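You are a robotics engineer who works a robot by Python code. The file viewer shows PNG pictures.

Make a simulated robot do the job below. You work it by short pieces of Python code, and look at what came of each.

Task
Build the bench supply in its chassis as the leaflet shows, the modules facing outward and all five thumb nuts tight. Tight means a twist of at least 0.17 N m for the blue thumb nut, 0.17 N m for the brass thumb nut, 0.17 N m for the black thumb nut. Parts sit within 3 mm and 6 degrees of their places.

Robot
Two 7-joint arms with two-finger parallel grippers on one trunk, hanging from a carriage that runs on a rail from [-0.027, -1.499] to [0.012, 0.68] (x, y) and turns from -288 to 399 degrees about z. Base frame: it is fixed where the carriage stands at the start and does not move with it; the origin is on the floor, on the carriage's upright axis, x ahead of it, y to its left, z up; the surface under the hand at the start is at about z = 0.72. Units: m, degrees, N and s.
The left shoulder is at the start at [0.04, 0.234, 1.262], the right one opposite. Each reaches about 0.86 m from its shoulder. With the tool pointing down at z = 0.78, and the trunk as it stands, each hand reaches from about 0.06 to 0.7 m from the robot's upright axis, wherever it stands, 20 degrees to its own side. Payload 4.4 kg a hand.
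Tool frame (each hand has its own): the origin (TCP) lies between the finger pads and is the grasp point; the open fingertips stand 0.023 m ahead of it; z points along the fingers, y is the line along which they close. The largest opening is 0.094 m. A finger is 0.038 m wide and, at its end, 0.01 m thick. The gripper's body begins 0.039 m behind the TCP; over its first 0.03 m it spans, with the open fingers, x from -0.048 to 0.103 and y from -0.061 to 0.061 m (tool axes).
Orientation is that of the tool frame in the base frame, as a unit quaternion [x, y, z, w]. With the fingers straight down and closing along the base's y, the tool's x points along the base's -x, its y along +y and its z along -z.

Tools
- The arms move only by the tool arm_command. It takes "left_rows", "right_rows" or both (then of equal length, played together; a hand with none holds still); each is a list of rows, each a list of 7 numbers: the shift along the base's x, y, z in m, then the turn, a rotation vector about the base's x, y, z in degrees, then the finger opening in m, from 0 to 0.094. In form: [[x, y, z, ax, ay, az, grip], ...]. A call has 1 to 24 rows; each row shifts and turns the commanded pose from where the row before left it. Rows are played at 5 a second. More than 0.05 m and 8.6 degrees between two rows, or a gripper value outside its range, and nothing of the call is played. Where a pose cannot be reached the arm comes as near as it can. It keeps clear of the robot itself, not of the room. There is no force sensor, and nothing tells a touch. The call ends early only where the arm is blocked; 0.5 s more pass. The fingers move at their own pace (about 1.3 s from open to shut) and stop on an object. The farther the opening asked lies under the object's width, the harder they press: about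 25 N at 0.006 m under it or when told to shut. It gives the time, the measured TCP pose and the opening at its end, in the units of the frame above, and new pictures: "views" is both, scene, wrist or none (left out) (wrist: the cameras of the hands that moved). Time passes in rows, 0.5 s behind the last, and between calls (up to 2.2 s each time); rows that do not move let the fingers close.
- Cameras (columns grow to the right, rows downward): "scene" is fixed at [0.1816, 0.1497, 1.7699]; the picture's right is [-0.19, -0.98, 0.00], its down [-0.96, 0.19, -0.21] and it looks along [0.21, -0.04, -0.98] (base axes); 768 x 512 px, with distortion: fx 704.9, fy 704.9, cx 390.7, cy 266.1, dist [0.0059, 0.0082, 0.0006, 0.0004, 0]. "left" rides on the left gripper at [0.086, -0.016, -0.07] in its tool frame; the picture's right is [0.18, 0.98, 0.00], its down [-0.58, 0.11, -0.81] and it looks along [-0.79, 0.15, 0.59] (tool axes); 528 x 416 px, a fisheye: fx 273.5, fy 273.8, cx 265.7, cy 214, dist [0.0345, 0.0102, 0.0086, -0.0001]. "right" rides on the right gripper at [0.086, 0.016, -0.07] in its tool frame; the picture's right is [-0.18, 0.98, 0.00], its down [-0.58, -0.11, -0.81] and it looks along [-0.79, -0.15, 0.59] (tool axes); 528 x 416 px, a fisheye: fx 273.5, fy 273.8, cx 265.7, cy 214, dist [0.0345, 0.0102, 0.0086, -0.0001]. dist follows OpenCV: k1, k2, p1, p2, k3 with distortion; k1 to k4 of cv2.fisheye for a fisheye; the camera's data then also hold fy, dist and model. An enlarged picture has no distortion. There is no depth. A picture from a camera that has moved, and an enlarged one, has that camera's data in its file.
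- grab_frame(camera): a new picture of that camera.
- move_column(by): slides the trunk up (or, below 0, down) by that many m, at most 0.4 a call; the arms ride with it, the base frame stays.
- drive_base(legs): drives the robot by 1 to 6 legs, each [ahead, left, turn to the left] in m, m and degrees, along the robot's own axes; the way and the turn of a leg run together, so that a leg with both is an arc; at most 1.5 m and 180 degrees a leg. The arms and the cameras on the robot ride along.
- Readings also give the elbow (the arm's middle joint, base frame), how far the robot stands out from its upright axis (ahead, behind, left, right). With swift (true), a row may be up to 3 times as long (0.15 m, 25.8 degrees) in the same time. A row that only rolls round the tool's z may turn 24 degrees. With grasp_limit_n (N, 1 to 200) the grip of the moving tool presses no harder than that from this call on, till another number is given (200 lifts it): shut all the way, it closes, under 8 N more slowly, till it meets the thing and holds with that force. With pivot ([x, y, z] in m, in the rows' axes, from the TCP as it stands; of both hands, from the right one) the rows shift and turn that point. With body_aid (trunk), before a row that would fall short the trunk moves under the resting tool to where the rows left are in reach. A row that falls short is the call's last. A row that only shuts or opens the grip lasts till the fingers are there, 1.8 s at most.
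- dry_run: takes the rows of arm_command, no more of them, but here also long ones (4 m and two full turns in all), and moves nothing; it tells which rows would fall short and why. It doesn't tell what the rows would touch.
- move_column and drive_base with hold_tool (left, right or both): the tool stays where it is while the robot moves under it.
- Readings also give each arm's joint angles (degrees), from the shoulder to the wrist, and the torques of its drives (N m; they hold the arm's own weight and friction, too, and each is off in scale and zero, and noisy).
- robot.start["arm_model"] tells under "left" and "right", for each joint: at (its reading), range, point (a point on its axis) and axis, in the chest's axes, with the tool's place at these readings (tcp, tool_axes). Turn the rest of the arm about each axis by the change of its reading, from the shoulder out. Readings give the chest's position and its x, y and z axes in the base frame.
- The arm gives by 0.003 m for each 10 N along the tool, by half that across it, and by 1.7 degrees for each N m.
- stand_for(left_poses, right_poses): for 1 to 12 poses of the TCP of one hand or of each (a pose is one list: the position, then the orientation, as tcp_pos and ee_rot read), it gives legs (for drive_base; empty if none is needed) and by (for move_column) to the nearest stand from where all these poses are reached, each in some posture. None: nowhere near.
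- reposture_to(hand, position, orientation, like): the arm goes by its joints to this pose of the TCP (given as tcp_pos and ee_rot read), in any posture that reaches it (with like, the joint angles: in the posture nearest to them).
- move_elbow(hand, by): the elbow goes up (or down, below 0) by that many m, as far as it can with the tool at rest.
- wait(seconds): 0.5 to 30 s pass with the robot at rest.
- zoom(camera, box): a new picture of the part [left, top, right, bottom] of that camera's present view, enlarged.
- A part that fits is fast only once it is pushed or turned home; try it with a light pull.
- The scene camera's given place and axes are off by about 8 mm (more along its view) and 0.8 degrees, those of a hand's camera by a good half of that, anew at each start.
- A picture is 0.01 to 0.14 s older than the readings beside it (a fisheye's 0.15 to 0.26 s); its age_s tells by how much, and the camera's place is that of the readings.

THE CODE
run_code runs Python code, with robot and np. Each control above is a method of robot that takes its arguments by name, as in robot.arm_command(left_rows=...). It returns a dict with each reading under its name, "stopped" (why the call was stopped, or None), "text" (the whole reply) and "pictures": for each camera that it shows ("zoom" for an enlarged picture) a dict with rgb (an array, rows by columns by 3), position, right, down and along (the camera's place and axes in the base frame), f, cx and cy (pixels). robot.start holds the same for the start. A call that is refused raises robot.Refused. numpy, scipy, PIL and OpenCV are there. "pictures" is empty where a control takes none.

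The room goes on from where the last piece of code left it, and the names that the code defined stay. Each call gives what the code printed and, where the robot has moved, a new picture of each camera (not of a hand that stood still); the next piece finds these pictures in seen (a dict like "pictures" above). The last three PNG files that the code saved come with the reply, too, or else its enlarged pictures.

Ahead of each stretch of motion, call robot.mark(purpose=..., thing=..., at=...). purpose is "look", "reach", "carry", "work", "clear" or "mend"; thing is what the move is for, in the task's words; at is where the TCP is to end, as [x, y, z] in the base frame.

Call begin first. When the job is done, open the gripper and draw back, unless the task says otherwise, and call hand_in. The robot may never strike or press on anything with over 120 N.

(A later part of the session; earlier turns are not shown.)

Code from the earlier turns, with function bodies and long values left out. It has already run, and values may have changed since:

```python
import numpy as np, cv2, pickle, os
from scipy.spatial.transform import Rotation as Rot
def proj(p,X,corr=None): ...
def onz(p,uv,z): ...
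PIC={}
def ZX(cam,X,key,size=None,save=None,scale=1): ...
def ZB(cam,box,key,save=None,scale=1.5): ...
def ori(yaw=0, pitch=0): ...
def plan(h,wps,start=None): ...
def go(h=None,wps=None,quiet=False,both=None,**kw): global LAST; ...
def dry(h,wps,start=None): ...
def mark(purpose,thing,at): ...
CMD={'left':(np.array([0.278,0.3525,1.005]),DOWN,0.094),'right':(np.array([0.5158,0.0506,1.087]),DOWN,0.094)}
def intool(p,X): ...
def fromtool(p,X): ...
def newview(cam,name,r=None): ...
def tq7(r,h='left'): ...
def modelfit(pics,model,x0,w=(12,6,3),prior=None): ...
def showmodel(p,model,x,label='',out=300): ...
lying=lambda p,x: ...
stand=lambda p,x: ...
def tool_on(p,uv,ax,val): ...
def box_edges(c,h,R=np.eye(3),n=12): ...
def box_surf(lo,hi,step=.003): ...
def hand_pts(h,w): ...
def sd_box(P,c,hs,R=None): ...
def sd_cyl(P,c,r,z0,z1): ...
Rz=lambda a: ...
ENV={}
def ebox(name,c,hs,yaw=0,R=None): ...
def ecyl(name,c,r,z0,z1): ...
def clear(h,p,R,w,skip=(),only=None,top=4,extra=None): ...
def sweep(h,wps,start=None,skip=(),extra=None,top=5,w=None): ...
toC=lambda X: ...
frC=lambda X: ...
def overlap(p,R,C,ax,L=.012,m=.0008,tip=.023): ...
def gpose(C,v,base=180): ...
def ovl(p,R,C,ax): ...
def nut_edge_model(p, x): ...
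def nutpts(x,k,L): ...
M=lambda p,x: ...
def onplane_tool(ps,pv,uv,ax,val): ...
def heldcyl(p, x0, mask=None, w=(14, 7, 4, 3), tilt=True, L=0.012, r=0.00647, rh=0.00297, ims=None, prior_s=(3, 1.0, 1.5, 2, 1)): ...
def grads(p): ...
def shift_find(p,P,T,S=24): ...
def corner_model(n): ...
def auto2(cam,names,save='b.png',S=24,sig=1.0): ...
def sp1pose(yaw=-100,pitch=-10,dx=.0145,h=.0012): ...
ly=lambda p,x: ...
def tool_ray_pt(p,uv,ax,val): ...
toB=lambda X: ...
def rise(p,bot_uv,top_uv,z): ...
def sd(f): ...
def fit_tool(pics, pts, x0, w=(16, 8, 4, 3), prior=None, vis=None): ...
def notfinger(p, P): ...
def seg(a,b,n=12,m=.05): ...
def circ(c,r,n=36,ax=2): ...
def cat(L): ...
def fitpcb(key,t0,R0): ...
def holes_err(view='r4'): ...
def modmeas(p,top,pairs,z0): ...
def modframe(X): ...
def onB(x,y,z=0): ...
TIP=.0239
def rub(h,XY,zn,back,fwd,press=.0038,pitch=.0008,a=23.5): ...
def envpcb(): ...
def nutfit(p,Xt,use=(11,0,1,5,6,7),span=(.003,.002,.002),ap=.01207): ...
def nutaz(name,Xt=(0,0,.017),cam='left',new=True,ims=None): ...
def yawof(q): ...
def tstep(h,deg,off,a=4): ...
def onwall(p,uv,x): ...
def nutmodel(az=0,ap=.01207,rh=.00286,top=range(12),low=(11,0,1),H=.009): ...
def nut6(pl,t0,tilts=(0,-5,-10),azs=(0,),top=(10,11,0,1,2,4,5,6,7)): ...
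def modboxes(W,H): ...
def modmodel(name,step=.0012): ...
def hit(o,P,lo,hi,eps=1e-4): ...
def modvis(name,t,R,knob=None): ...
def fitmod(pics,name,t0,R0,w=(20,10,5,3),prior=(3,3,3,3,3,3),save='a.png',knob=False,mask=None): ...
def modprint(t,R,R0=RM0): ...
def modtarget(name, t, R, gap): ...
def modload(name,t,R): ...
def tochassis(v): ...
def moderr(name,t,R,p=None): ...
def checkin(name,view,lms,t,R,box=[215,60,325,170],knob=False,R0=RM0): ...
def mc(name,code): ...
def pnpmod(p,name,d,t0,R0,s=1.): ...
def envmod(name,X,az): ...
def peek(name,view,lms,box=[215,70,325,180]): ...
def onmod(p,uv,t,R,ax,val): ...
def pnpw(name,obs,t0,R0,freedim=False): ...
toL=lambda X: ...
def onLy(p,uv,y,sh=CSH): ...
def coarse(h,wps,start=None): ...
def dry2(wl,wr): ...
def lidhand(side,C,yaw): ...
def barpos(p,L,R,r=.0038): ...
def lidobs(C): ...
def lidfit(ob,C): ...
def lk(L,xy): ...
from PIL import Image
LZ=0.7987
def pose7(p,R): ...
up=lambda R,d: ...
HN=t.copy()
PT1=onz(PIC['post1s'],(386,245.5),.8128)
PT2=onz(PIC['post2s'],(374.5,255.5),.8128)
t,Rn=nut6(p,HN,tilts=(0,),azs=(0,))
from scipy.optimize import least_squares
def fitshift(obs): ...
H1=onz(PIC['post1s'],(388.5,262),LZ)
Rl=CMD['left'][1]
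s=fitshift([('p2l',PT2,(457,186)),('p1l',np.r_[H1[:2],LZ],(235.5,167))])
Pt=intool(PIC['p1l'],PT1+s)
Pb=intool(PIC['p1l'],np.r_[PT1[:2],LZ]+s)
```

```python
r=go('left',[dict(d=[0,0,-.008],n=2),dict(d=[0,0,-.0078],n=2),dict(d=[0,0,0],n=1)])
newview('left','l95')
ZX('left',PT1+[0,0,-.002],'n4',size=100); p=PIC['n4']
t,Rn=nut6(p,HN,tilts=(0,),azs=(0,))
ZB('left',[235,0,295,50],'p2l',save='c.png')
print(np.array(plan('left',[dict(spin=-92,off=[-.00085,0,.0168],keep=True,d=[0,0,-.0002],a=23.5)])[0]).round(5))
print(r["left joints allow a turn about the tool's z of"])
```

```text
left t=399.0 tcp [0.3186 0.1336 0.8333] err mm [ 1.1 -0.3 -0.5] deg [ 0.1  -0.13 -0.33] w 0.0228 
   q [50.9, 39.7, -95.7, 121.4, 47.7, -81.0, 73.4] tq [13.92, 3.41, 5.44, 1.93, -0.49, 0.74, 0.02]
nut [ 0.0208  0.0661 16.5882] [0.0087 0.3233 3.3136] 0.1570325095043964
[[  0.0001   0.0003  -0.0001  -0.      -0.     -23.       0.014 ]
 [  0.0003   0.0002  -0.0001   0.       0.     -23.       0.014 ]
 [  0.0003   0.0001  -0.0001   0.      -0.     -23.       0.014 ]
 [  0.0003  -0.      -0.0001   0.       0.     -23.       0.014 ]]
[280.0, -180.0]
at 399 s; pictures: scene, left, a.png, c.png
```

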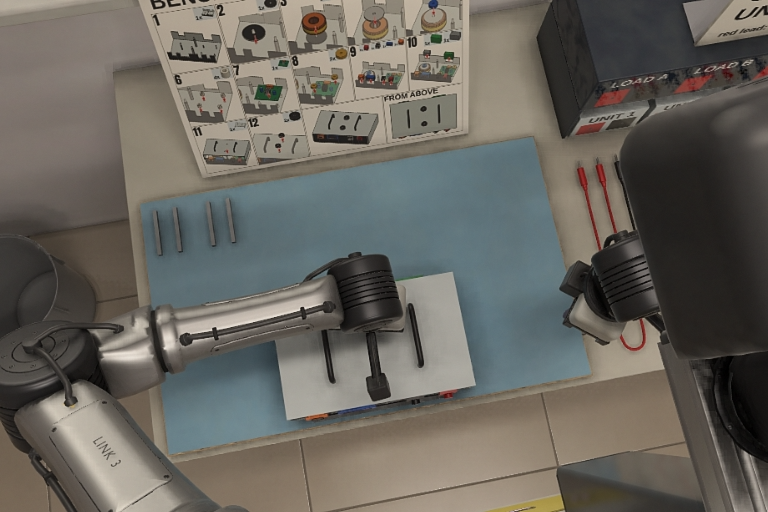

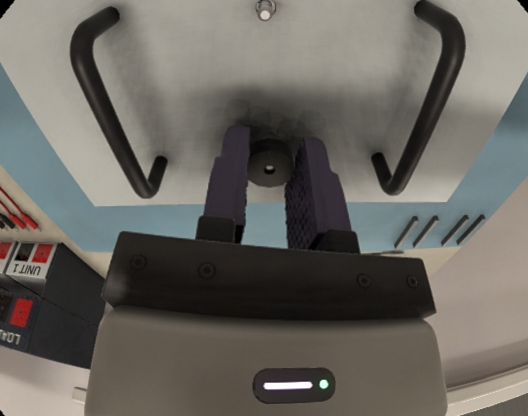

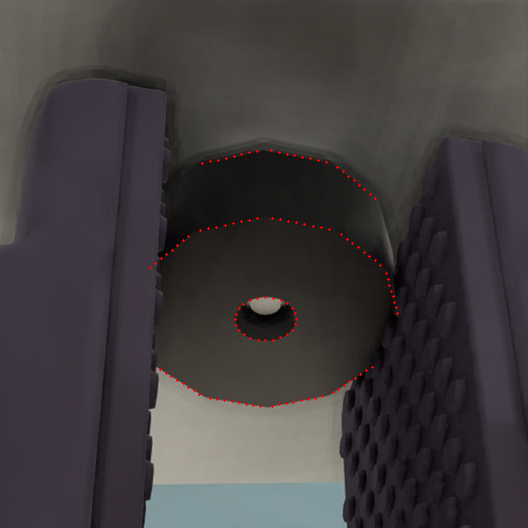

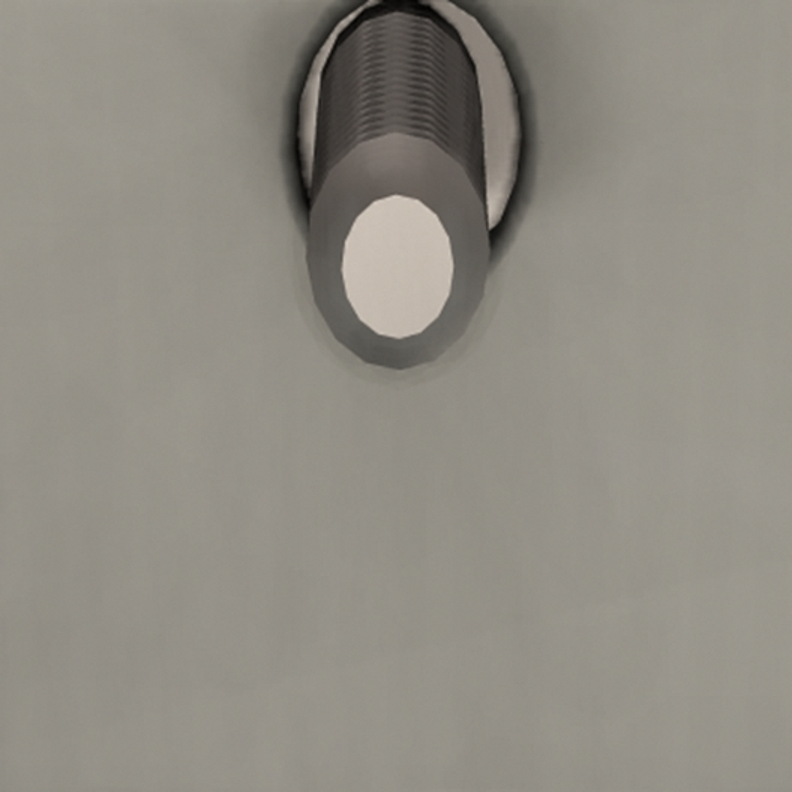

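```python
mark('work','black thumb nut',list(np.r_[PT1[:2],LZ+.030]))
r=go('left',[dict(spin=-45,d=[0,0,.0008],a=15),dict(spin=-225,d=[0,0,.0004],a=22.5),dict(d=[0,0,0],n=1)])
TURN=270
newview('left','l96')
ZX('left',PT1+[0,0,-.002],'n4',size=100); p=PIC['n4']
t,Rn=nut6(p,np.array([0,0,.0166]),tilts=(0,),azs=(0,))
print(r["left joints allow a turn about the tool's z of"])
```

```text
left t=402.0 tcp [0.3185 0.1342 0.8326] err mm [ 1.   0.3 -2.4] deg [ 0.21 -0.27 -0.24] w 0.0223 
   q [83.8, 25.7, -136.9, 121.5, 53.2, -53.6, -172.4] tq [18.21, 0.76, 5.95, 2.04, -0.19, 0.49, 0.03]
nut [ 0.266   0.0247 16.5768] [-0.1351  0.2665  5.8363] 0.21080527689828804
[10.0, -360.0]
at 402 s; pictures: scene, left, a.png
```

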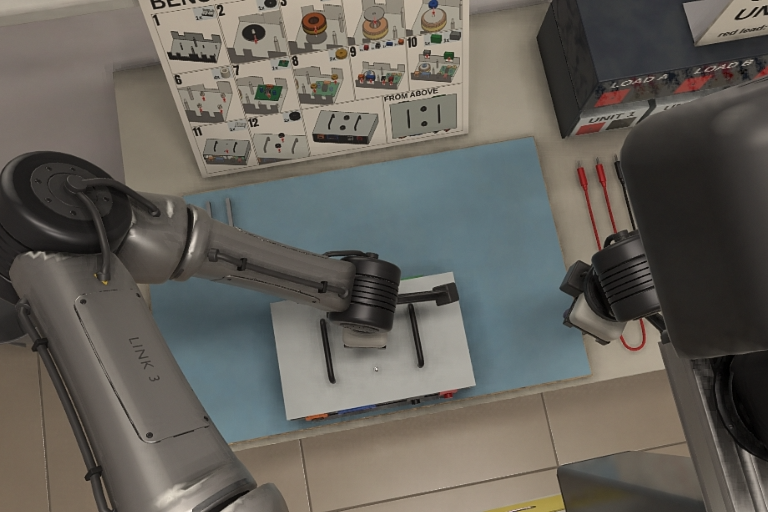

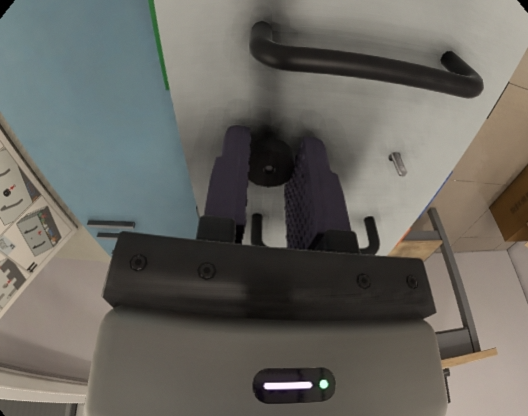

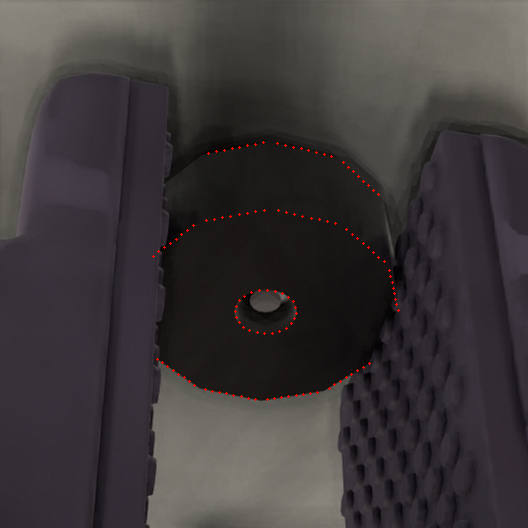

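```python
def tipdepth(key,uv,t):
    p=PIC[key]
    f=lambda z:(proj(p,fromtool(p,[t[0],t[1],z[0]]))[0]-np.array(uv))
    s=least_squares(f,[t[2]],x_scale=1e-3); return (s.x[0]-t[2])*1e3,s.fun.round(1)
print(tipdepth('n4',(265,301),t))
print(np.array(plan('left',[dict(g=.032,n=1),dict(spin=360,d=[0,0,.0015],a=24),dict(g=.016,n=1),dict(spin=-360,d=[0,0,-.0008],a=24)])[0]).shape)
```

```text
(np.float64(1.4313529795962343), array([ 0.3, -0. ]))
(32, 7)
at 402 s; pictures: none, as the robot has not moved
```

```python
def stroke(back,fwd,dz=0,lat=(0,0),a=24):
    return [dict(g=.032,n=1),dict(spin=back,d=[lat[0],lat[1],dz],a=24),dict(g=.016,n=1),dict(spin=-fwd,d=[0,0,-.0008*fwd/360],a=a),dict(d=[0,0,0],n=1)]
r=go('left',stroke(360,360,dz=.0015))
TURN+=360
newview('left','l97')
ZX('left',PT1+[0,0,-.002],'n4',size=100); p=PIC['n4']
t,Rn=nut6(p,np.array([0,0,.0166]),tilts=(0,),azs=(5,))
```

```text
left t=411.0 tcp [0.3185 0.134  0.8304] err mm [ 1.   0.1 -5.3] deg [-0.09 -0.07 -0.4 ] w 0.0225 
   q [83.8, 25.6, -137.0, 121.2, 53.4, -53.1, -172.7] tq [19.02, 0.61, 5.45, 2.13, 0.12, 0.3, 0.0]
nut [-0.4894  0.0493 16.3495] [-0.025  -0.0356  6.5737] 0.10653273395575545
at 411 s; pictures: scene, a.png
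```

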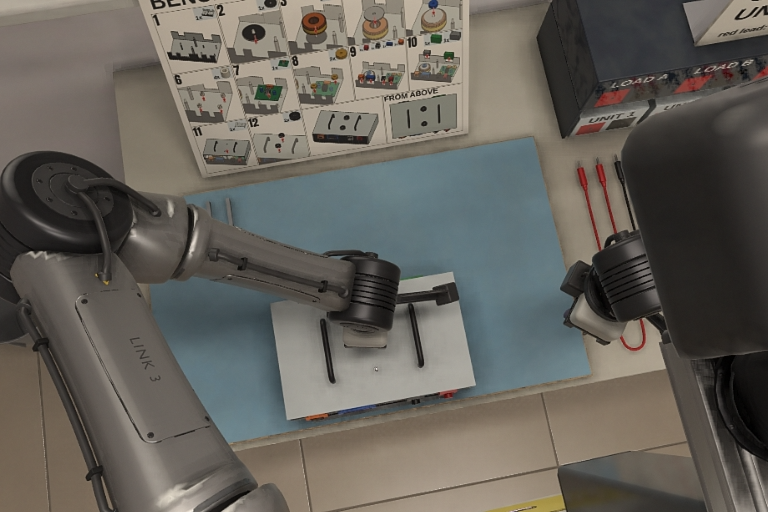

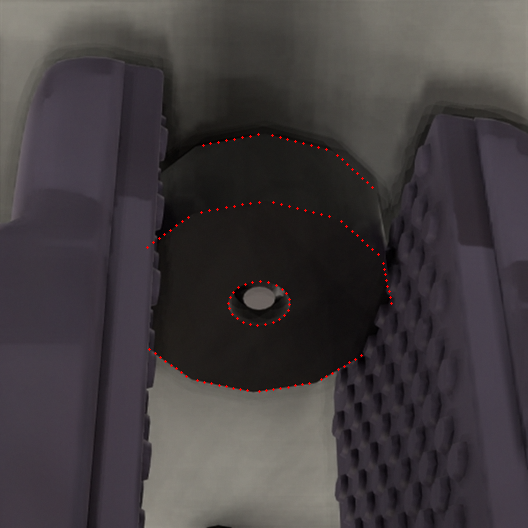

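```python
print(tipdepth('n4',(259,298),t))
for i in range(2):
    r=go('left',stroke(360,360)[:-1] if i==0 else stroke(360,360))
    TURN+=360
    if tq7(r)<-.15: break
newview('left','l98')
ZX('left',PT1+[0,0,-.002],'n4',size=100); p=PIC['n4']
t,Rn=nut6(p,np.array([0,0,.0166]),tilts=(0,),azs=(6,)); print(TURN)
```

```text
(np.float64(0.7184745790961358), array([-0.2,  0. ]))
left t=419.8 tcp [0.3185 0.1336 0.8293] err mm [ 1.  -0.3 -5.6] deg [-0.04 -0.32 -0.49] w 0.0225 
   q [84.0, 25.2, -137.6, 121.2, 53.0, -52.8, -172.2] tq [18.15, 1.54, 4.36, 1.39, 0.08, -0.04, -0.05]
left t=428.3 tcp [0.3188 0.1347 0.8273] err mm [ 1.3  0.8 -6.8] deg [-0.09 -0.07 -0.56] w 0.0225 
   q [83.7, 25.1, -137.5, 120.9, 52.9, -52.8, -172.2] tq [18.19, 1.02, 4.57, 1.59, 0.05, -0.05, -0.01]
nut [-1.0651  0.03   15.3046] [-0.2648 -0.2139  7.4782] 0.08351671585092184
1350
at 428 s; pictures: scene, a.png
```

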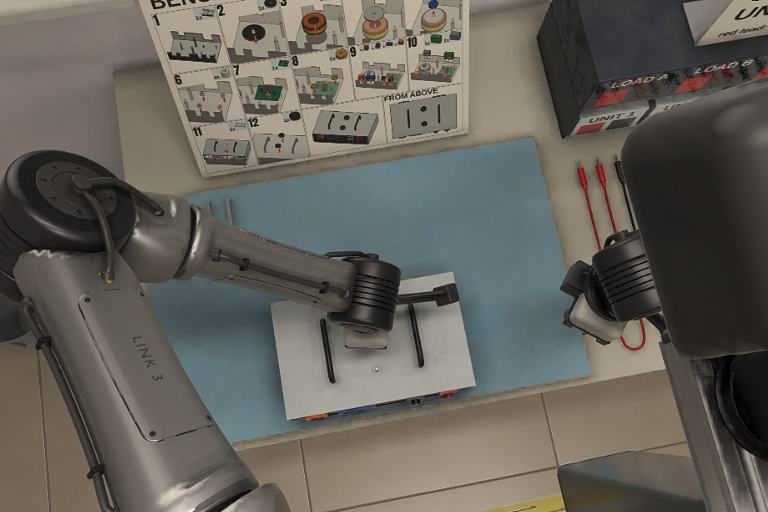

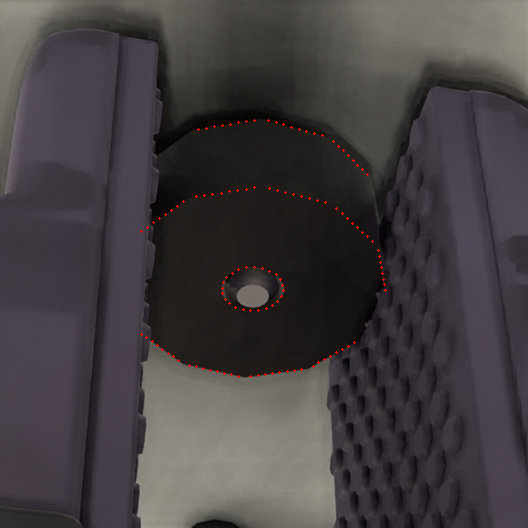

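```python
print(tipdepth('n4',(253,296),t))
r=go('left',[dict(g=.032,n=1),dict(spin=225,d=[0,.0005,.0008],a=24),dict(g=.012,n=1),dict(spin=-75,a=19),dict(d=[0,0,0],n=1)])
TURN+=75
newview('left','l99')
ZX('left',PT1+[0,0,-.002],'n4',size=100); p=PIC['n4']
t,Rn=nut6(p,np.array([0,0,.016]),tilts=(0,),azs=(7,)); print(TURN)
```

```text
(np.float64(-0.8956672635232147), array([-0.7,  0. ]))
left t=433.1 tcp [0.3176 0.1347 0.8282] err mm [ 0.1  0.3 -6.7] deg [0.21 0.09 0.03] w 0.0225 
   q [57.1, 38.7, -103.7, 120.8, 49.3, -76.5, -42.6] tq [15.62, 2.77, 6.38, 3.69, -0.03, 0.06, -0.07]
nut [-0.3348  0.007  16.2117] [-0.2948 -0.0106 22.388 ] 0.11935929592519273
1425
at 433 s; pictures: scene, left, a.png
```

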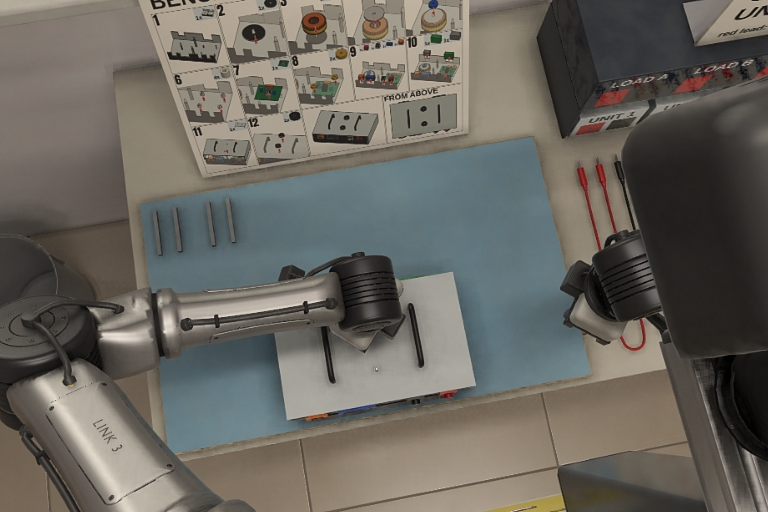

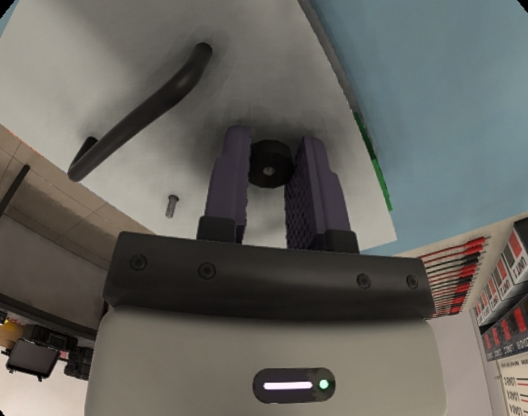

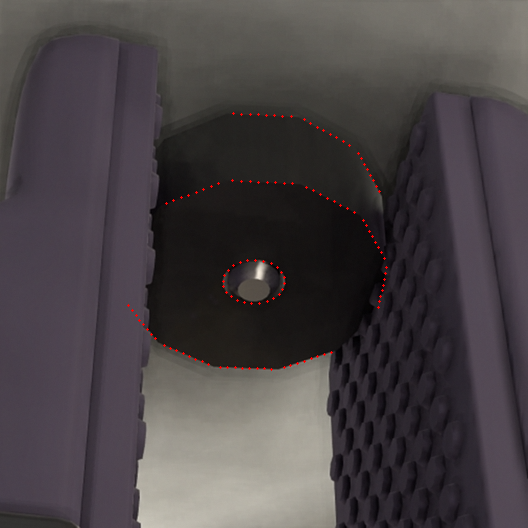

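```python
off=[t[0],0,.016]
r=tstep('left',28,off,a=10); TURN+=28
for i in range(7):
    q=tq7(r)
    if q<-.33 or r['left_width']>.0236: break
    st=12 if q>-.2 else 7
    r=tstep('left',st,off,a=6); TURN+=st
print(TURN)
newview('left','l100')
ZX('left',PT1+[0,0,-.002],'n4',size=100); p=PIC['n4']
t,Rn=nut6(p,np.array([0,0,.016]),tilts=(0,),azs=(22,))
```

```text
28 tq7 -0.2 w 0.0225 q7 -67.3 [ 0.26 -0.19  0.23]
7 tq7 -0.25 w 0.0225 q7 -73.6 [ 0.15 -0.33  0.05]
7 tq7 -0.26 w 0.0225 q7 -79.7 [ 0.12 -0.22  0.16]
7 tq7 -0.39 w 0.0225 q7 -85.9 [0.12 0.11 0.62]
1474
nut [-0.1605  0.0027 16.1264] [ 0.0381  0.1198 21.0997] 0.20224218468166139
at 436 s; pictures: scene, left, a.png
```

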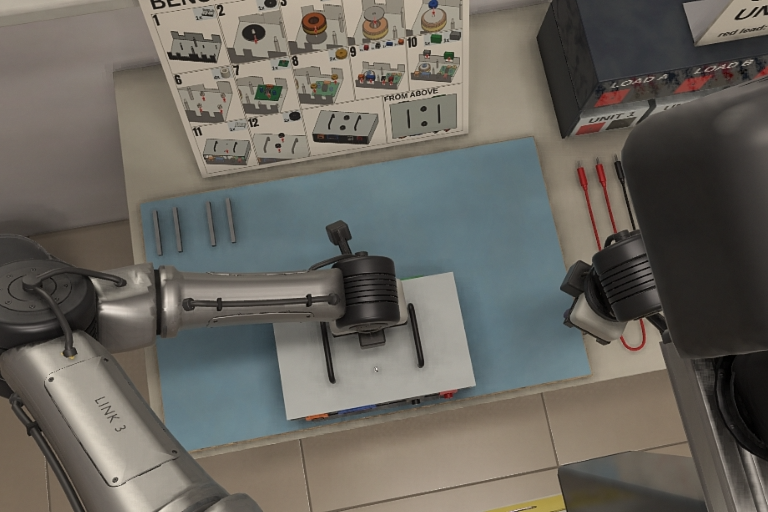

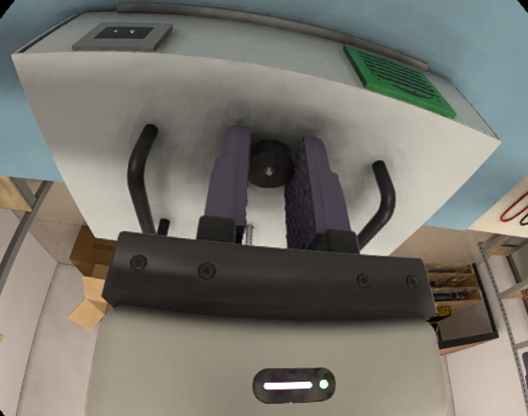

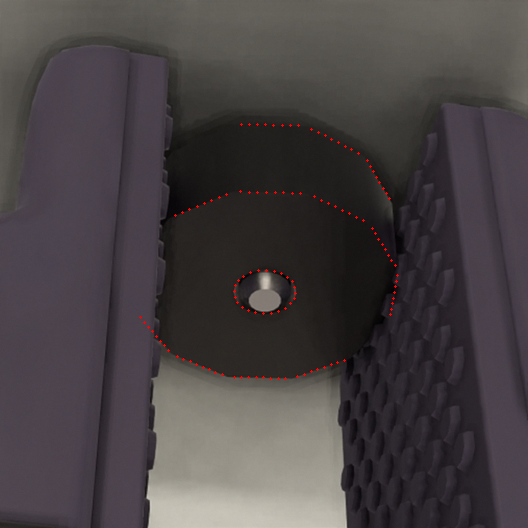

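```python
ENV.pop('bk1',None); ecyl('nutR',PT1[:2],.0125,LZ,LZ+.014)
AL=12
Rp=ori(-110,-AL); Xn=np.array([-.0105,-.0005,TIP-.0055])
C2=np.array([.3977,.460,.7306])
pp=C2-Rp.apply(Xn); OFF=np.array([.0005,-.0005,-.0055])
phov=pp+up(Rp,.036)-OFF
print(pp,clear('left',pp,Rp,.036))
p0=CMD['left'][0]
w=[dict(g=.036,n=1),dict(d=[0,0,.045],n=2),dict(p=np.array([.365,.31,.885]),R=ori(-148,-5),n=5),dict(p=np.r_[phov[:2]+[0,-.01],.845],R=Rp,n=5),dict(p=phov,n=3),dict(d=[0,0,0],n=1)]
sweep('left',w,w=.036)
dry('left',w+[dict(p=pp-OFF)])
ZX('scene',C2,'bk2s',size=36,save='a.png')
```

```text
[0.403  0.4731 0.7464] [(-0.4, 'finger', 'wood'), (1.6, 'finger', 'mat'), (3.8, 'finger', 'table'), (5.3, 'finger', 'bk2')]
[(5.4, 'finger', 'nutR', 0), (12.2, 'finger', 'lid', 0), (14.7, 'finger', 'post1', 0), (17.3, 'finger', 'm_green', 0), (17.8, 'finger', 'post1b', 0)] rows 17
every row is in reach
at 436 s; pictures: scene, a.png
```

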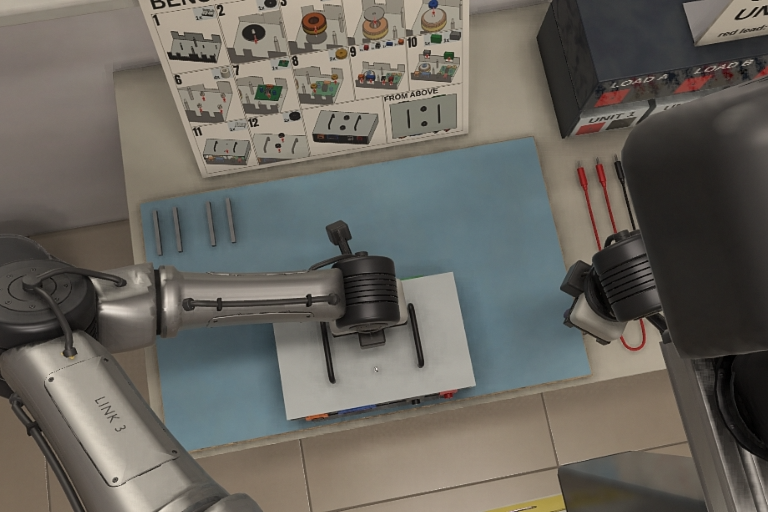

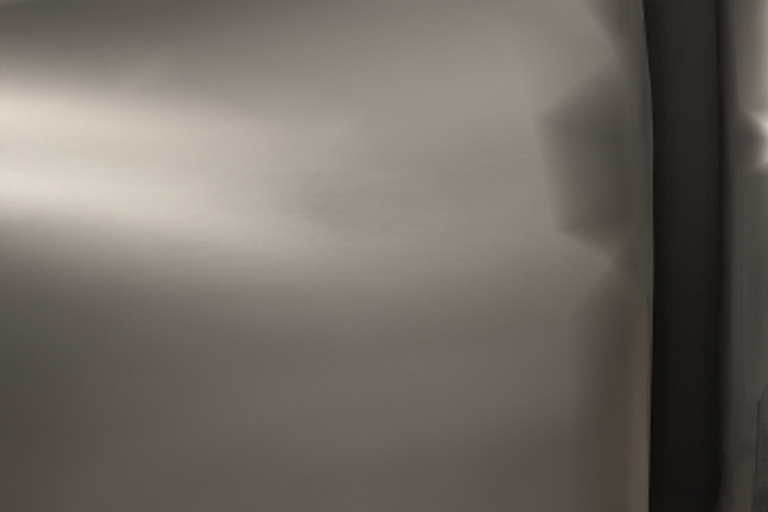

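```python
ZB('scene',[110,285,170,345],'bk2s',scale=1)
p=PIC['bk2s']; print(p['rgb'].shape,p['f'],p['cx'],p['cy'])
p['rgb']=np.array(Image.open('/tmp/z2.png').convert('RGB')); p.pop('_s',None)
im=Image.fromarray(p['rgb']).crop((280,160,520,400)).resize((960,960),Image.BICUBIC)
a=np.array(im).astype(float); a=np.clip((a/255)**.6*330,0,255).astype(np.uint8)
Image.fromarray(a).save('/tmp/a.png')
for uv in [(453,0),(474,220),(492,400),(505,511)]: print('wood',onz(p,uv,.7296))
for uv in [(355,0),(372,200),(396,370),(412,511)]: print('table',onz(p,uv,.719))
```

```text
(512, 768, 3) 6019.9 2523.2 -161.6
wood [0.4432 0.4411 0.7296]
wood [0.4042 0.4426 0.7296]
wood [0.3727 0.4436 0.7296]
wood [0.3534 0.444  0.7296]
table [0.4493 0.4609 0.719 ]
table [0.4135 0.4625 0.719 ]
table [0.3831 0.4622 0.719 ]
table [0.3583 0.4626 0.719 ]
at 436 s; pictures: a.png
```

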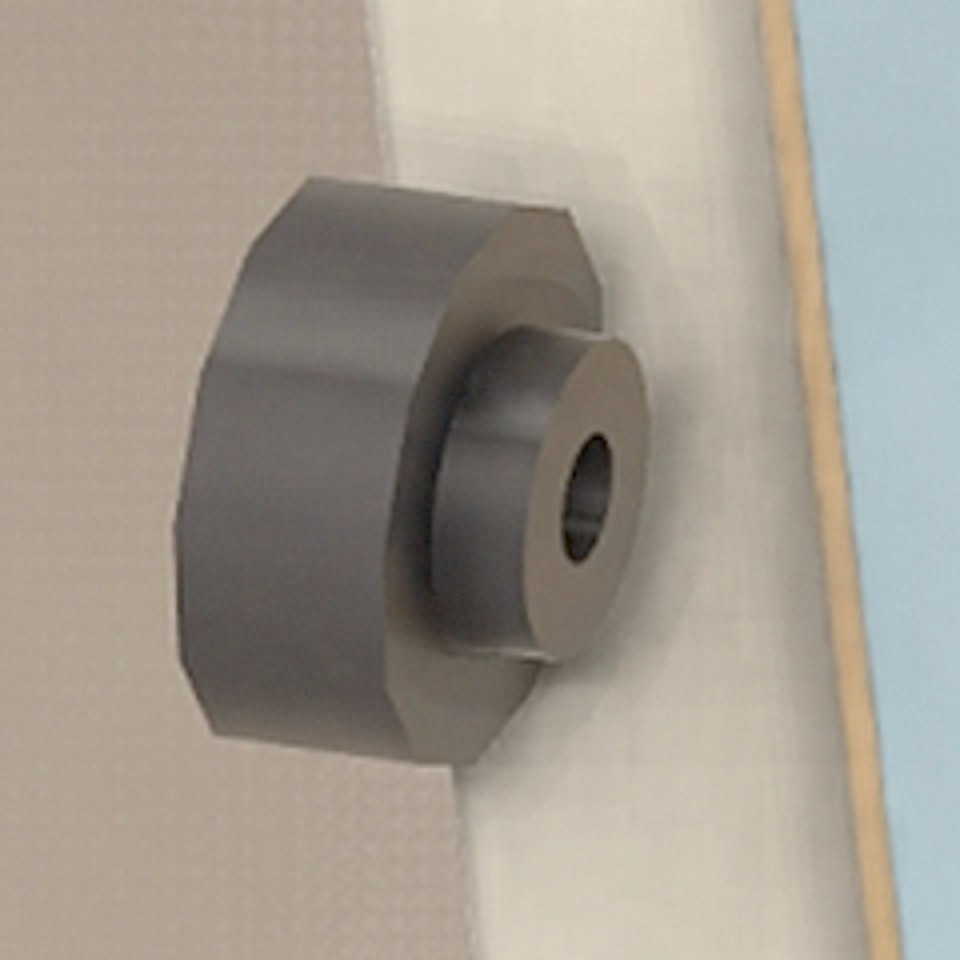

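```python
cv=lambda u,v:(280+u/4-.375,160+v/4-.375)
hc=onz(p,cv(588,498),.7306); print('boss hole',hc)
for a_,b_ in (((310,176),(513,207)),((214,735),(417,764))):
    A,B=onz(p,cv(*a_),.733),onz(p,cv(*b_),.733); d=B-A; print(np.degrees(np.arctan2(d[1],d[0])),np.linalg.norm(d))
W=[onz(p,cv(*u),.7296) for u in ((757,0),(812,480),(870,958))]; print(W)
bdir=np.array([np.cos(np.radians(-110)),np.sin(np.radians(-110)),0])
print('centre',hc-bdir*.0085)
def corner(al,e,d,w,yaw=-110,C=None):
    C=hc-bdir*.0085 if C is None else C
    R=ori(yaw,-al); X=np.array([e-.019,0,TIP-d]); P=C-R.apply(X)
    xs=np.linspace(-.019,.019,39); pts=P+R.apply(np.c_[xs,np.full(39,w/2+.010),np.full(39,TIP)])
    wy=np.interp(pts[:,0],[W[2][0],W[0][0]],[W[2][1],W[0][1]])
    cw=np.maximum(pts[:,1]-wy,pts[:,2]-.7312).min(); ct=np.maximum(pts[:,1]-.4625,pts[:,2]-.719).min()
    return round(cw*1e3,1),round(ct*1e3,1)
for al in (8,12,16,20):
    print(al,[(e,d,w,corner(al,e/1e3,d/1e3,w/1e3)) for e in (5,6.5,8.5) for d in (4,5.5) for w in (31,)])
```

```text
boss hole [0.3945 0.4517 0.7306]
-110.22770346336732 0.00885560433243832
-109.66002941187458 0.008791629329999768
[array([0.4148, 0.4421, 0.7296]), array([0.3936, 0.4425, 0.7296]), array([0.3726, 0.4428, 0.7296])]
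centre [0.3974 0.4597 0.7306]
8 [(5, 4, 31, (np.float64(3.7), np.float64(5.1))), (5, 5.5, 31, (np.float64(3.5), np.float64(3.8))), (6.5, 4, 31, (np.float64(2.3), np.float64(5.1))), (6.5, 5.5, 31, (np.float64(2.1), np.float64(3.9))), (8.5, 4, 31, (np.float64(0.4), np.float64(5.1))), (8.5, 5.5, 31, (np.float64(0.2), np.float64(3.9)))]
12 [(5, 4, 31, (np.float64(3.5), np.float64(4.2))), (5, 5.5, 31, (np.float64(3.2), np.float64(2.9))), (6.5, 4, 31, (np.float64(2.1), np.float64(4.0))), (6.5, 5.5, 31, (np.float64(1.8), np.float64(2.8))), (8.5, 4, 31, (np.float64(0.3), np.float64(4.0))), (8.5, 5.5, 31, (np.float64(-0.0), np.float64(2.8)))]
16 [(5, 4, 31, (np.float64(3.3), np.float64(3.1))), (5, 5.5, 31, (np.float64(2.9), np.float64(1.9))), (6.5, 4, 31, (np.float64(1.9), np.float64(3.2))), (6.5, 5.5, 31, (np.float64(1.6), np.float64(1.9))), (8.5, 4, 31, (np.float64(0.1), np.float64(3.2))), (8.5, 5.5, 31, (np.float64(-0.2), np.float64(1.9)))]
20 [(5, 4, 31, (np.float64(3.2), np.float64(2.2))), (5, 5.5, 31, (np.float64(2.7), np.float64(1.0))), (6.5, 4, 31, (np.float64(1.8), np.float64(2.2))), (6.5, 5.5, 31, (np.float64(1.3), np.float64(1.1))), (8.5, 4, 31, (np.float64(0.1), np.float64(2.2))), (8.5, 5.5, 31, (np.float64(-0.4), np.float64(1.1)))]
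at 436 s; pictures: none, as the robot has not moved
```

```python
C2=hc-bdir*.0085
Xn=np.array([-.0127,-.0003,TIP-.0047])
pp=C2-Rp.apply(Xn)
phov=pp+up(Rp,.032)-OFF
w=[dict(g=.031,n=1),dict(d=[0,0,.045],n=2),dict(p=np.array([.365,.31,.885]),R=ori(-148,-5),n=5),dict(p=np.r_[phov[:2]+[0,-.005],.84],R=Rp,n=5),dict(p=phov,n=3),dict(d=[0,0,0],n=1)]
sweep('left',w,w=.031)
mark('clear','black thumb nut',list(CMD['left'][0]+[0,0,.04]))
go('left',w[:2],quiet=True)
mark('reach','black thumb nut',list(pp))
r=go('left',w[2:])
newview('left','l101')
ZX('left',C2,'k1',size=80,save='a.png'); p=PIC['k1']
print(intool(p,C2))
```

```text
[(2.9, 'finger', 'nutR', 0), (12.2, 'finger', 'lid', 0), (12.2, 'finger', 'post1', 0), (16.2, 'finger', 'post1b', 0), (18.0, 'finger', 'm_green', 0)] rows 17
left t=440.8 tcp [0.4061 0.482  0.7763] err mm [ 1.   0.3 -7.2] deg [ 0.17  0.31 -0.19] w 0.0313 
   q [60.0, 66.2, -105.7, 81.8, 98.0, -47.2, -100.7] tq [15.21, 9.11, 6.5, -0.4, 0.04, 0.08, 0.07]
[-0.0135  0.0003  0.0499]
at 441 s; pictures: scene, left, a.png
```

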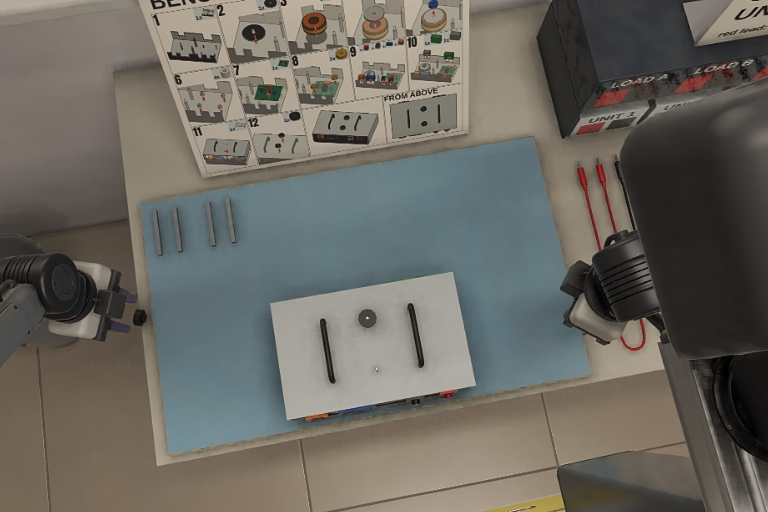

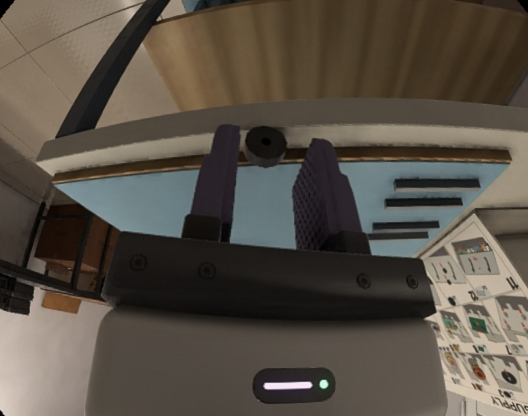

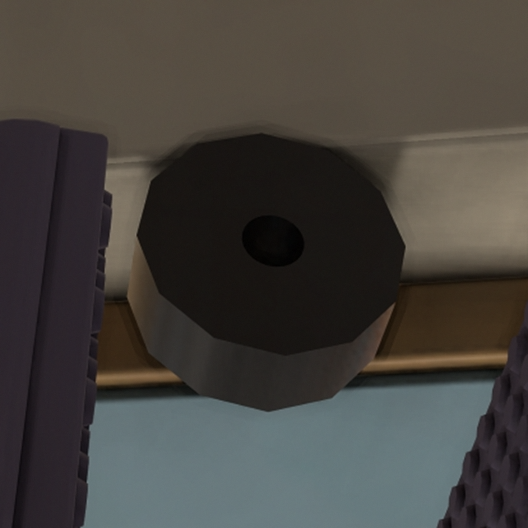

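```python
from scipy.ndimage import gaussian_filter, map_coordinates
from PIL import ImageDraw
def nutgeo(face=range(12),back=(),hole=True):
    # nut frame: origin flat-face centre, +z toward boss; returns points and tangents
    ang=np.radians(15+30*np.arange(13)); V=np.c_[.0125*np.cos(ang),.0125*np.sin(ang),np.zeros(13)]
    P=[];T=[]
    for idx,z in ((face,0),(back,.009)):
        for i in idx:
            for s_ in np.linspace(.15,.85,7):
                P.append(V[i]*(1-s_)+V[i+1]*s_+[0,0,z]); T.append(V[i+1]-V[i])
    if hole:
        for a in np.radians(np.arange(0,360,15)):
            P.append([.00286*np.cos(a),.00286*np.sin(a),0]); T.append([-np.sin(a),np.cos(a),0])
    P=np.array(P);T=np.array(T); return P,T/np.linalg.norm(T,axis=1)[:,None]
def edgefit(p,P,T,t0,R0,ws=(8,5,3,2),save='a.png',frame='tool',fixR=False,gain=.6):
    g=gaussian_filter(p['rgb'].astype(float),(1,1,0))
    Wd=(lambda X:np.array([fromtool(p,x) for x in X])) if frame=='tool' else (lambda X:X)
    if frame=='tool':
        o=fromtool(p,[0,0,0]); A=np.array([fromtool(p,e)-o for e in np.eye(3)]); Wd=lambda X:o+X@A
    pr=lambda x,Q:proj(p,Wd(x[:3]+(Rot.from_rotvec(x[3:])*R0).apply(Q)))
    x=np.r_[t0,0,0,0]
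    for w_ in ws:
        U=pr(x,P); D=pr(x,P+T*1e-4)-U; D/=np.linalg.norm(D,axis=1)[:,None]; N=np.c_[-D[:,1],D[:,0]]
        ss=np.arange(-w_,w_+.01,.25); Q=U[:,None]+N[:,None]*ss[None,:,None]
        I=np.stack([map_coordinates(g[...,c],[Q[...,1],Q[...,0]],order=1,mode='nearest') for c in range(3)],-1)
        G_=np.linalg.norm(np.gradient(I,axis=1),axis=-1); k=G_.argmax(1); E=U+N*ss[k][:,None]; ok=(k>0)&(k<len(ss)-1)&(G_.max(1)>.15)
        f=lambda x:np.r_[((pr(x,P)-E)*N).sum(1)[ok],x[3:]*(1e4 if fixR else 1e-1)]
        so=least_squares(f,x,x_scale=[1e-3]*3+[1e-2]*3,loss='soft_l1',f_scale=.4); x=so.x
    if save:
        im=Image.fromarray(np.clip((p['rgb']/255)**gain*300,0,255).astype(np.uint8)); d=ImageDraw.Draw(im)
        for u in pr(x,P): d.ellipse([u[0]-.8,u[1]-.8,u[0]+.8,u[1]+.8],fill=(255,0,0))
        im.save(save)
    print('med res',np.median(abs(so.fun[:-3])).round(3),ok.sum(),len(ok))
    return x[:3],Rot.from_rotvec(x[3:])*R0
p=PIC['k1']
cor=np.array([(260,133),(327,146),(381,187),(405,245),(393,301),(348,342),(285,355),(218,340),(163,297),(137,238),(150,179),(196,142)])
# nut frame in tool: z=boss dir
zb=Rp.inv().apply(bdir); xb=Rp.inv().apply([0,0,-1]); R0=Rot.from_matrix(np.c_[xb,np.cross(zb,xb),zb])
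ang=np.radians(15+30*np.arange(12)); V=np.c_[.0125*np.cos(ang),.0125*np.sin(ang),np.zeros(12)]
best=None
for sg in (1,-1):
  for k in range(12):
    Vk=V[(k+sg*np.arange(12))%12]
    f=lambda x:(proj(p,np.array([fromtool(p,v_) for v_ in x[:3]+(Rot.from_rotvec(x[3:])*R0).apply(Vk)]))-cor).ravel()
    x0=np.r_[intool(p,C2-bdir*.0045),0,0,0]; c0=np.abs(f(x0)).mean()
    if best is None or c0<best[0]: best=(c0,Vk,x0)
Vk=best[1]; so=least_squares(f,best[2],x_scale=[1e-3]*3+[1e-2]*3); print(so.x[:3]*1e3,np.degrees(so.x[3:]),np.abs(so.fun).mean())
Pn,Tn=nutgeo(back=(4,5,6,7))
tk,Rk=edgefit(p,Pn,Tn,so.x[:3],Rot.from_rotvec(so.x[3:])*R0,ws=(4,3,2))
ck=tk+Rk.apply([0,0,.0045]); print('centre in tool',ck*1e3,'axis',Rk.apply([0,0,1]),'expected',zb,'rot',np.degrees((R0.inv()*Rk).as_rotvec()))
ZB('scene',[100,285,160,345],'k1s',save='b.png',scale=1)
```

```text
[-9.4596  0.3561 49.8846] [-6.959   2.3367  0.8127] 1.3223662137678005
med res 0.214 128 136
centre in tool [-12.3698   0.1105  48.9752] axis [-0.9779  0.0105  0.2086] expected [-0.9781 -0.      0.2079] rot [-0.5983  0.0828  7.4507]
at 441 s; pictures: a.png, b.png
```

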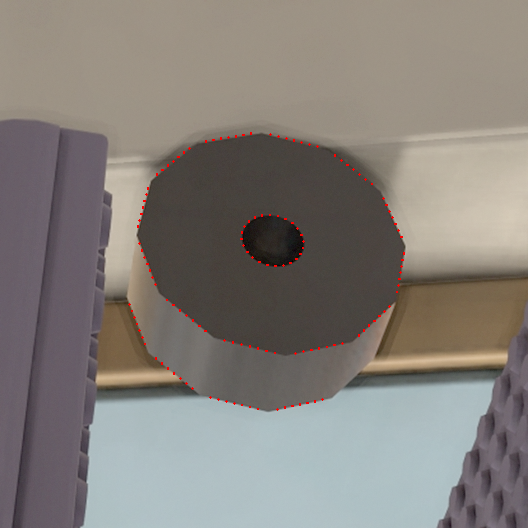

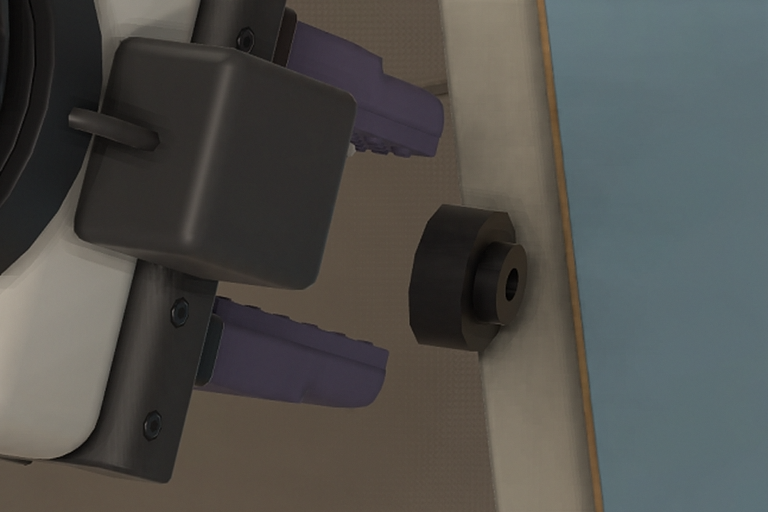

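```python
ps=PIC['k1s']; p=PIC['k1']
sh=(C2-fromtool(p,ck)); print('shift',sh*1e3)
for y,uv in ((.0156,(435,157)),(-.0156,(389,351))):
    X=fromtool(p,[-.019,y,TIP])+sh
    print(proj(ps,X),uv, (intool(p,onz(ps,uv,X[2])-sh)*1e3).round(2))
Rl=CMD['left'][1]
dd=ck-Xn; print(dd*1e3)
```

```text
shift [-0.2466 -1.2608 -0.637 ]
[[440.8864 164.3411]] (435, 157) [-17.78  16.67  23.64]
[[398.1857 346.9306]] (389, 351) [-17.68 -16.5   23.63]
[ 0.3302  0.4105 29.7752]
at 441 s; pictures: none, as the robot has not moved
```

```python
Xn=np.array([-.0122,-.0003,.0194]); dd=ck-Xn
r=go('left',[dict(d=Rl.apply(dd*[1,1,.65]),n=2),dict(d=Rl.apply(dd*[0,0,.35]),n=2),dict(d=[0,0,0],n=1)])
newview('left','l102')
ZX('left',C2,'k2',size=95); p=PIC['k2']
Pn,Tn=nutgeo(face=(0,1,4,5,6,7,10,11),back=(4,5,6))
tk2,Rk2=edgefit(p,Pn,Tn,tk-dd,Rk,ws=(14,8,4,3,2),fixR=True)
ck2=tk2+Rk2.apply([0,0,.0045]); print(ck2*1e3)
ZB('scene',[100,285,160,345],'k2s',save='b.png',scale=1)
```

```text
left t=442.0 tcp [0.4035 0.4753 0.7478] err mm [ 0.2 -0.4 -6.8] deg [ 0.17  0.31 -0.19] w 0.0313 
   q [58.8, 63.0, -108.3, 78.3, 99.8, -43.7, -101.8] tq [14.94, 9.25, 5.83, -0.52, 0.06, 0.16, 0.1]
med res 0.188 92 101
[-12.9481  -0.7269  21.2241]
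at 442 s; pictures: scene, left, a.png, b.png
```

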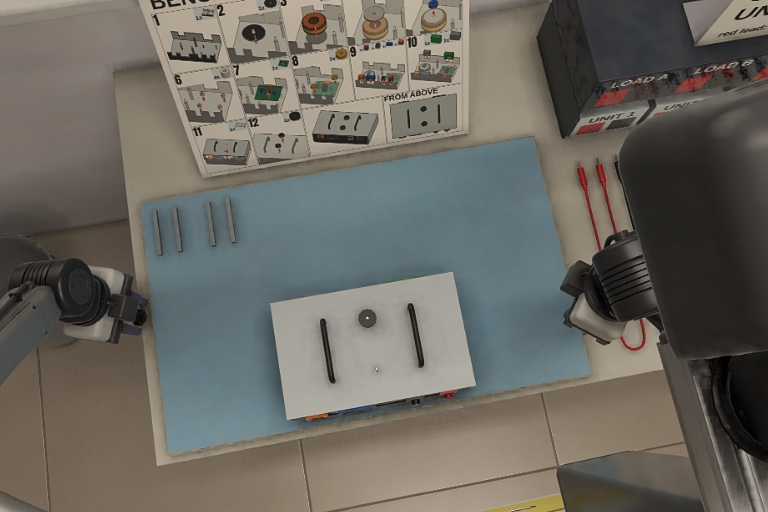

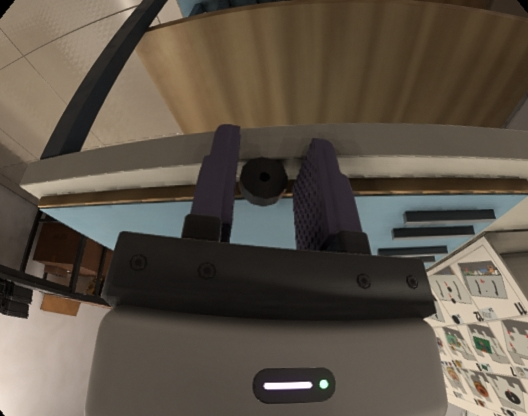

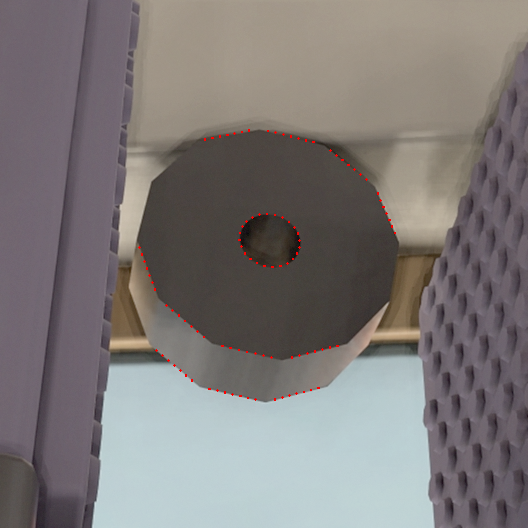

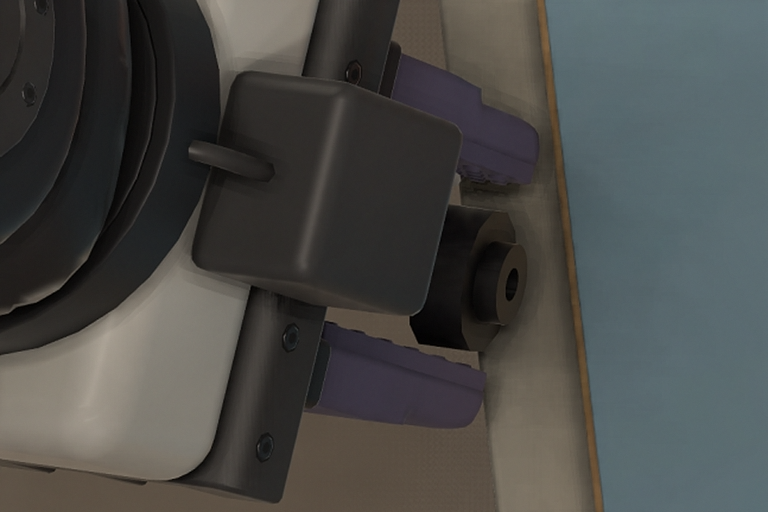

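```python
r=go('left',[dict(d=Rl.apply([-.0004,-.0002,.0016]),n=1),dict(d=[0,0,0],n=1),dict(g=.013,n=1)])
newview('left','l103')
ZX('left',C2,'k3',size=95); p=PIC['k3']
tk3,Rk3=edgefit(p,Pn,Tn,tk2-[-.0004,-.0007,.0016],Rk,ws=(14,8,4,3,2))
ck3=tk3+Rk3.apply([0,0,.0045]); print(ck3*1e3,Rk3.apply([0,0,1]),np.degrees((R0.inv()*Rk3).as_rotvec()))
ZB('scene',[100,285,160,345],'k2s',save='b.png',scale=1)
```

```text
left t=443.0 tcp [0.403  0.4742 0.7466] err mm [ 0.1 -0.8 -6.6] deg [ 0.24  0.22 -0.19] w 0.0222 
   q [58.6, 62.8, -108.2, 78.1, 99.9, -43.6, -101.8] tq [15.25, 9.01, 5.89, -0.93, 0.11, 0.07, 0.03]
med res 0.349 92 101
[-12.3798  -0.1396  18.0498] [-0.9783 -0.012   0.207 ] [ 0.6829 -0.0895  5.8794]
at 443 s; pictures: scene, left, a.png, b.png
```

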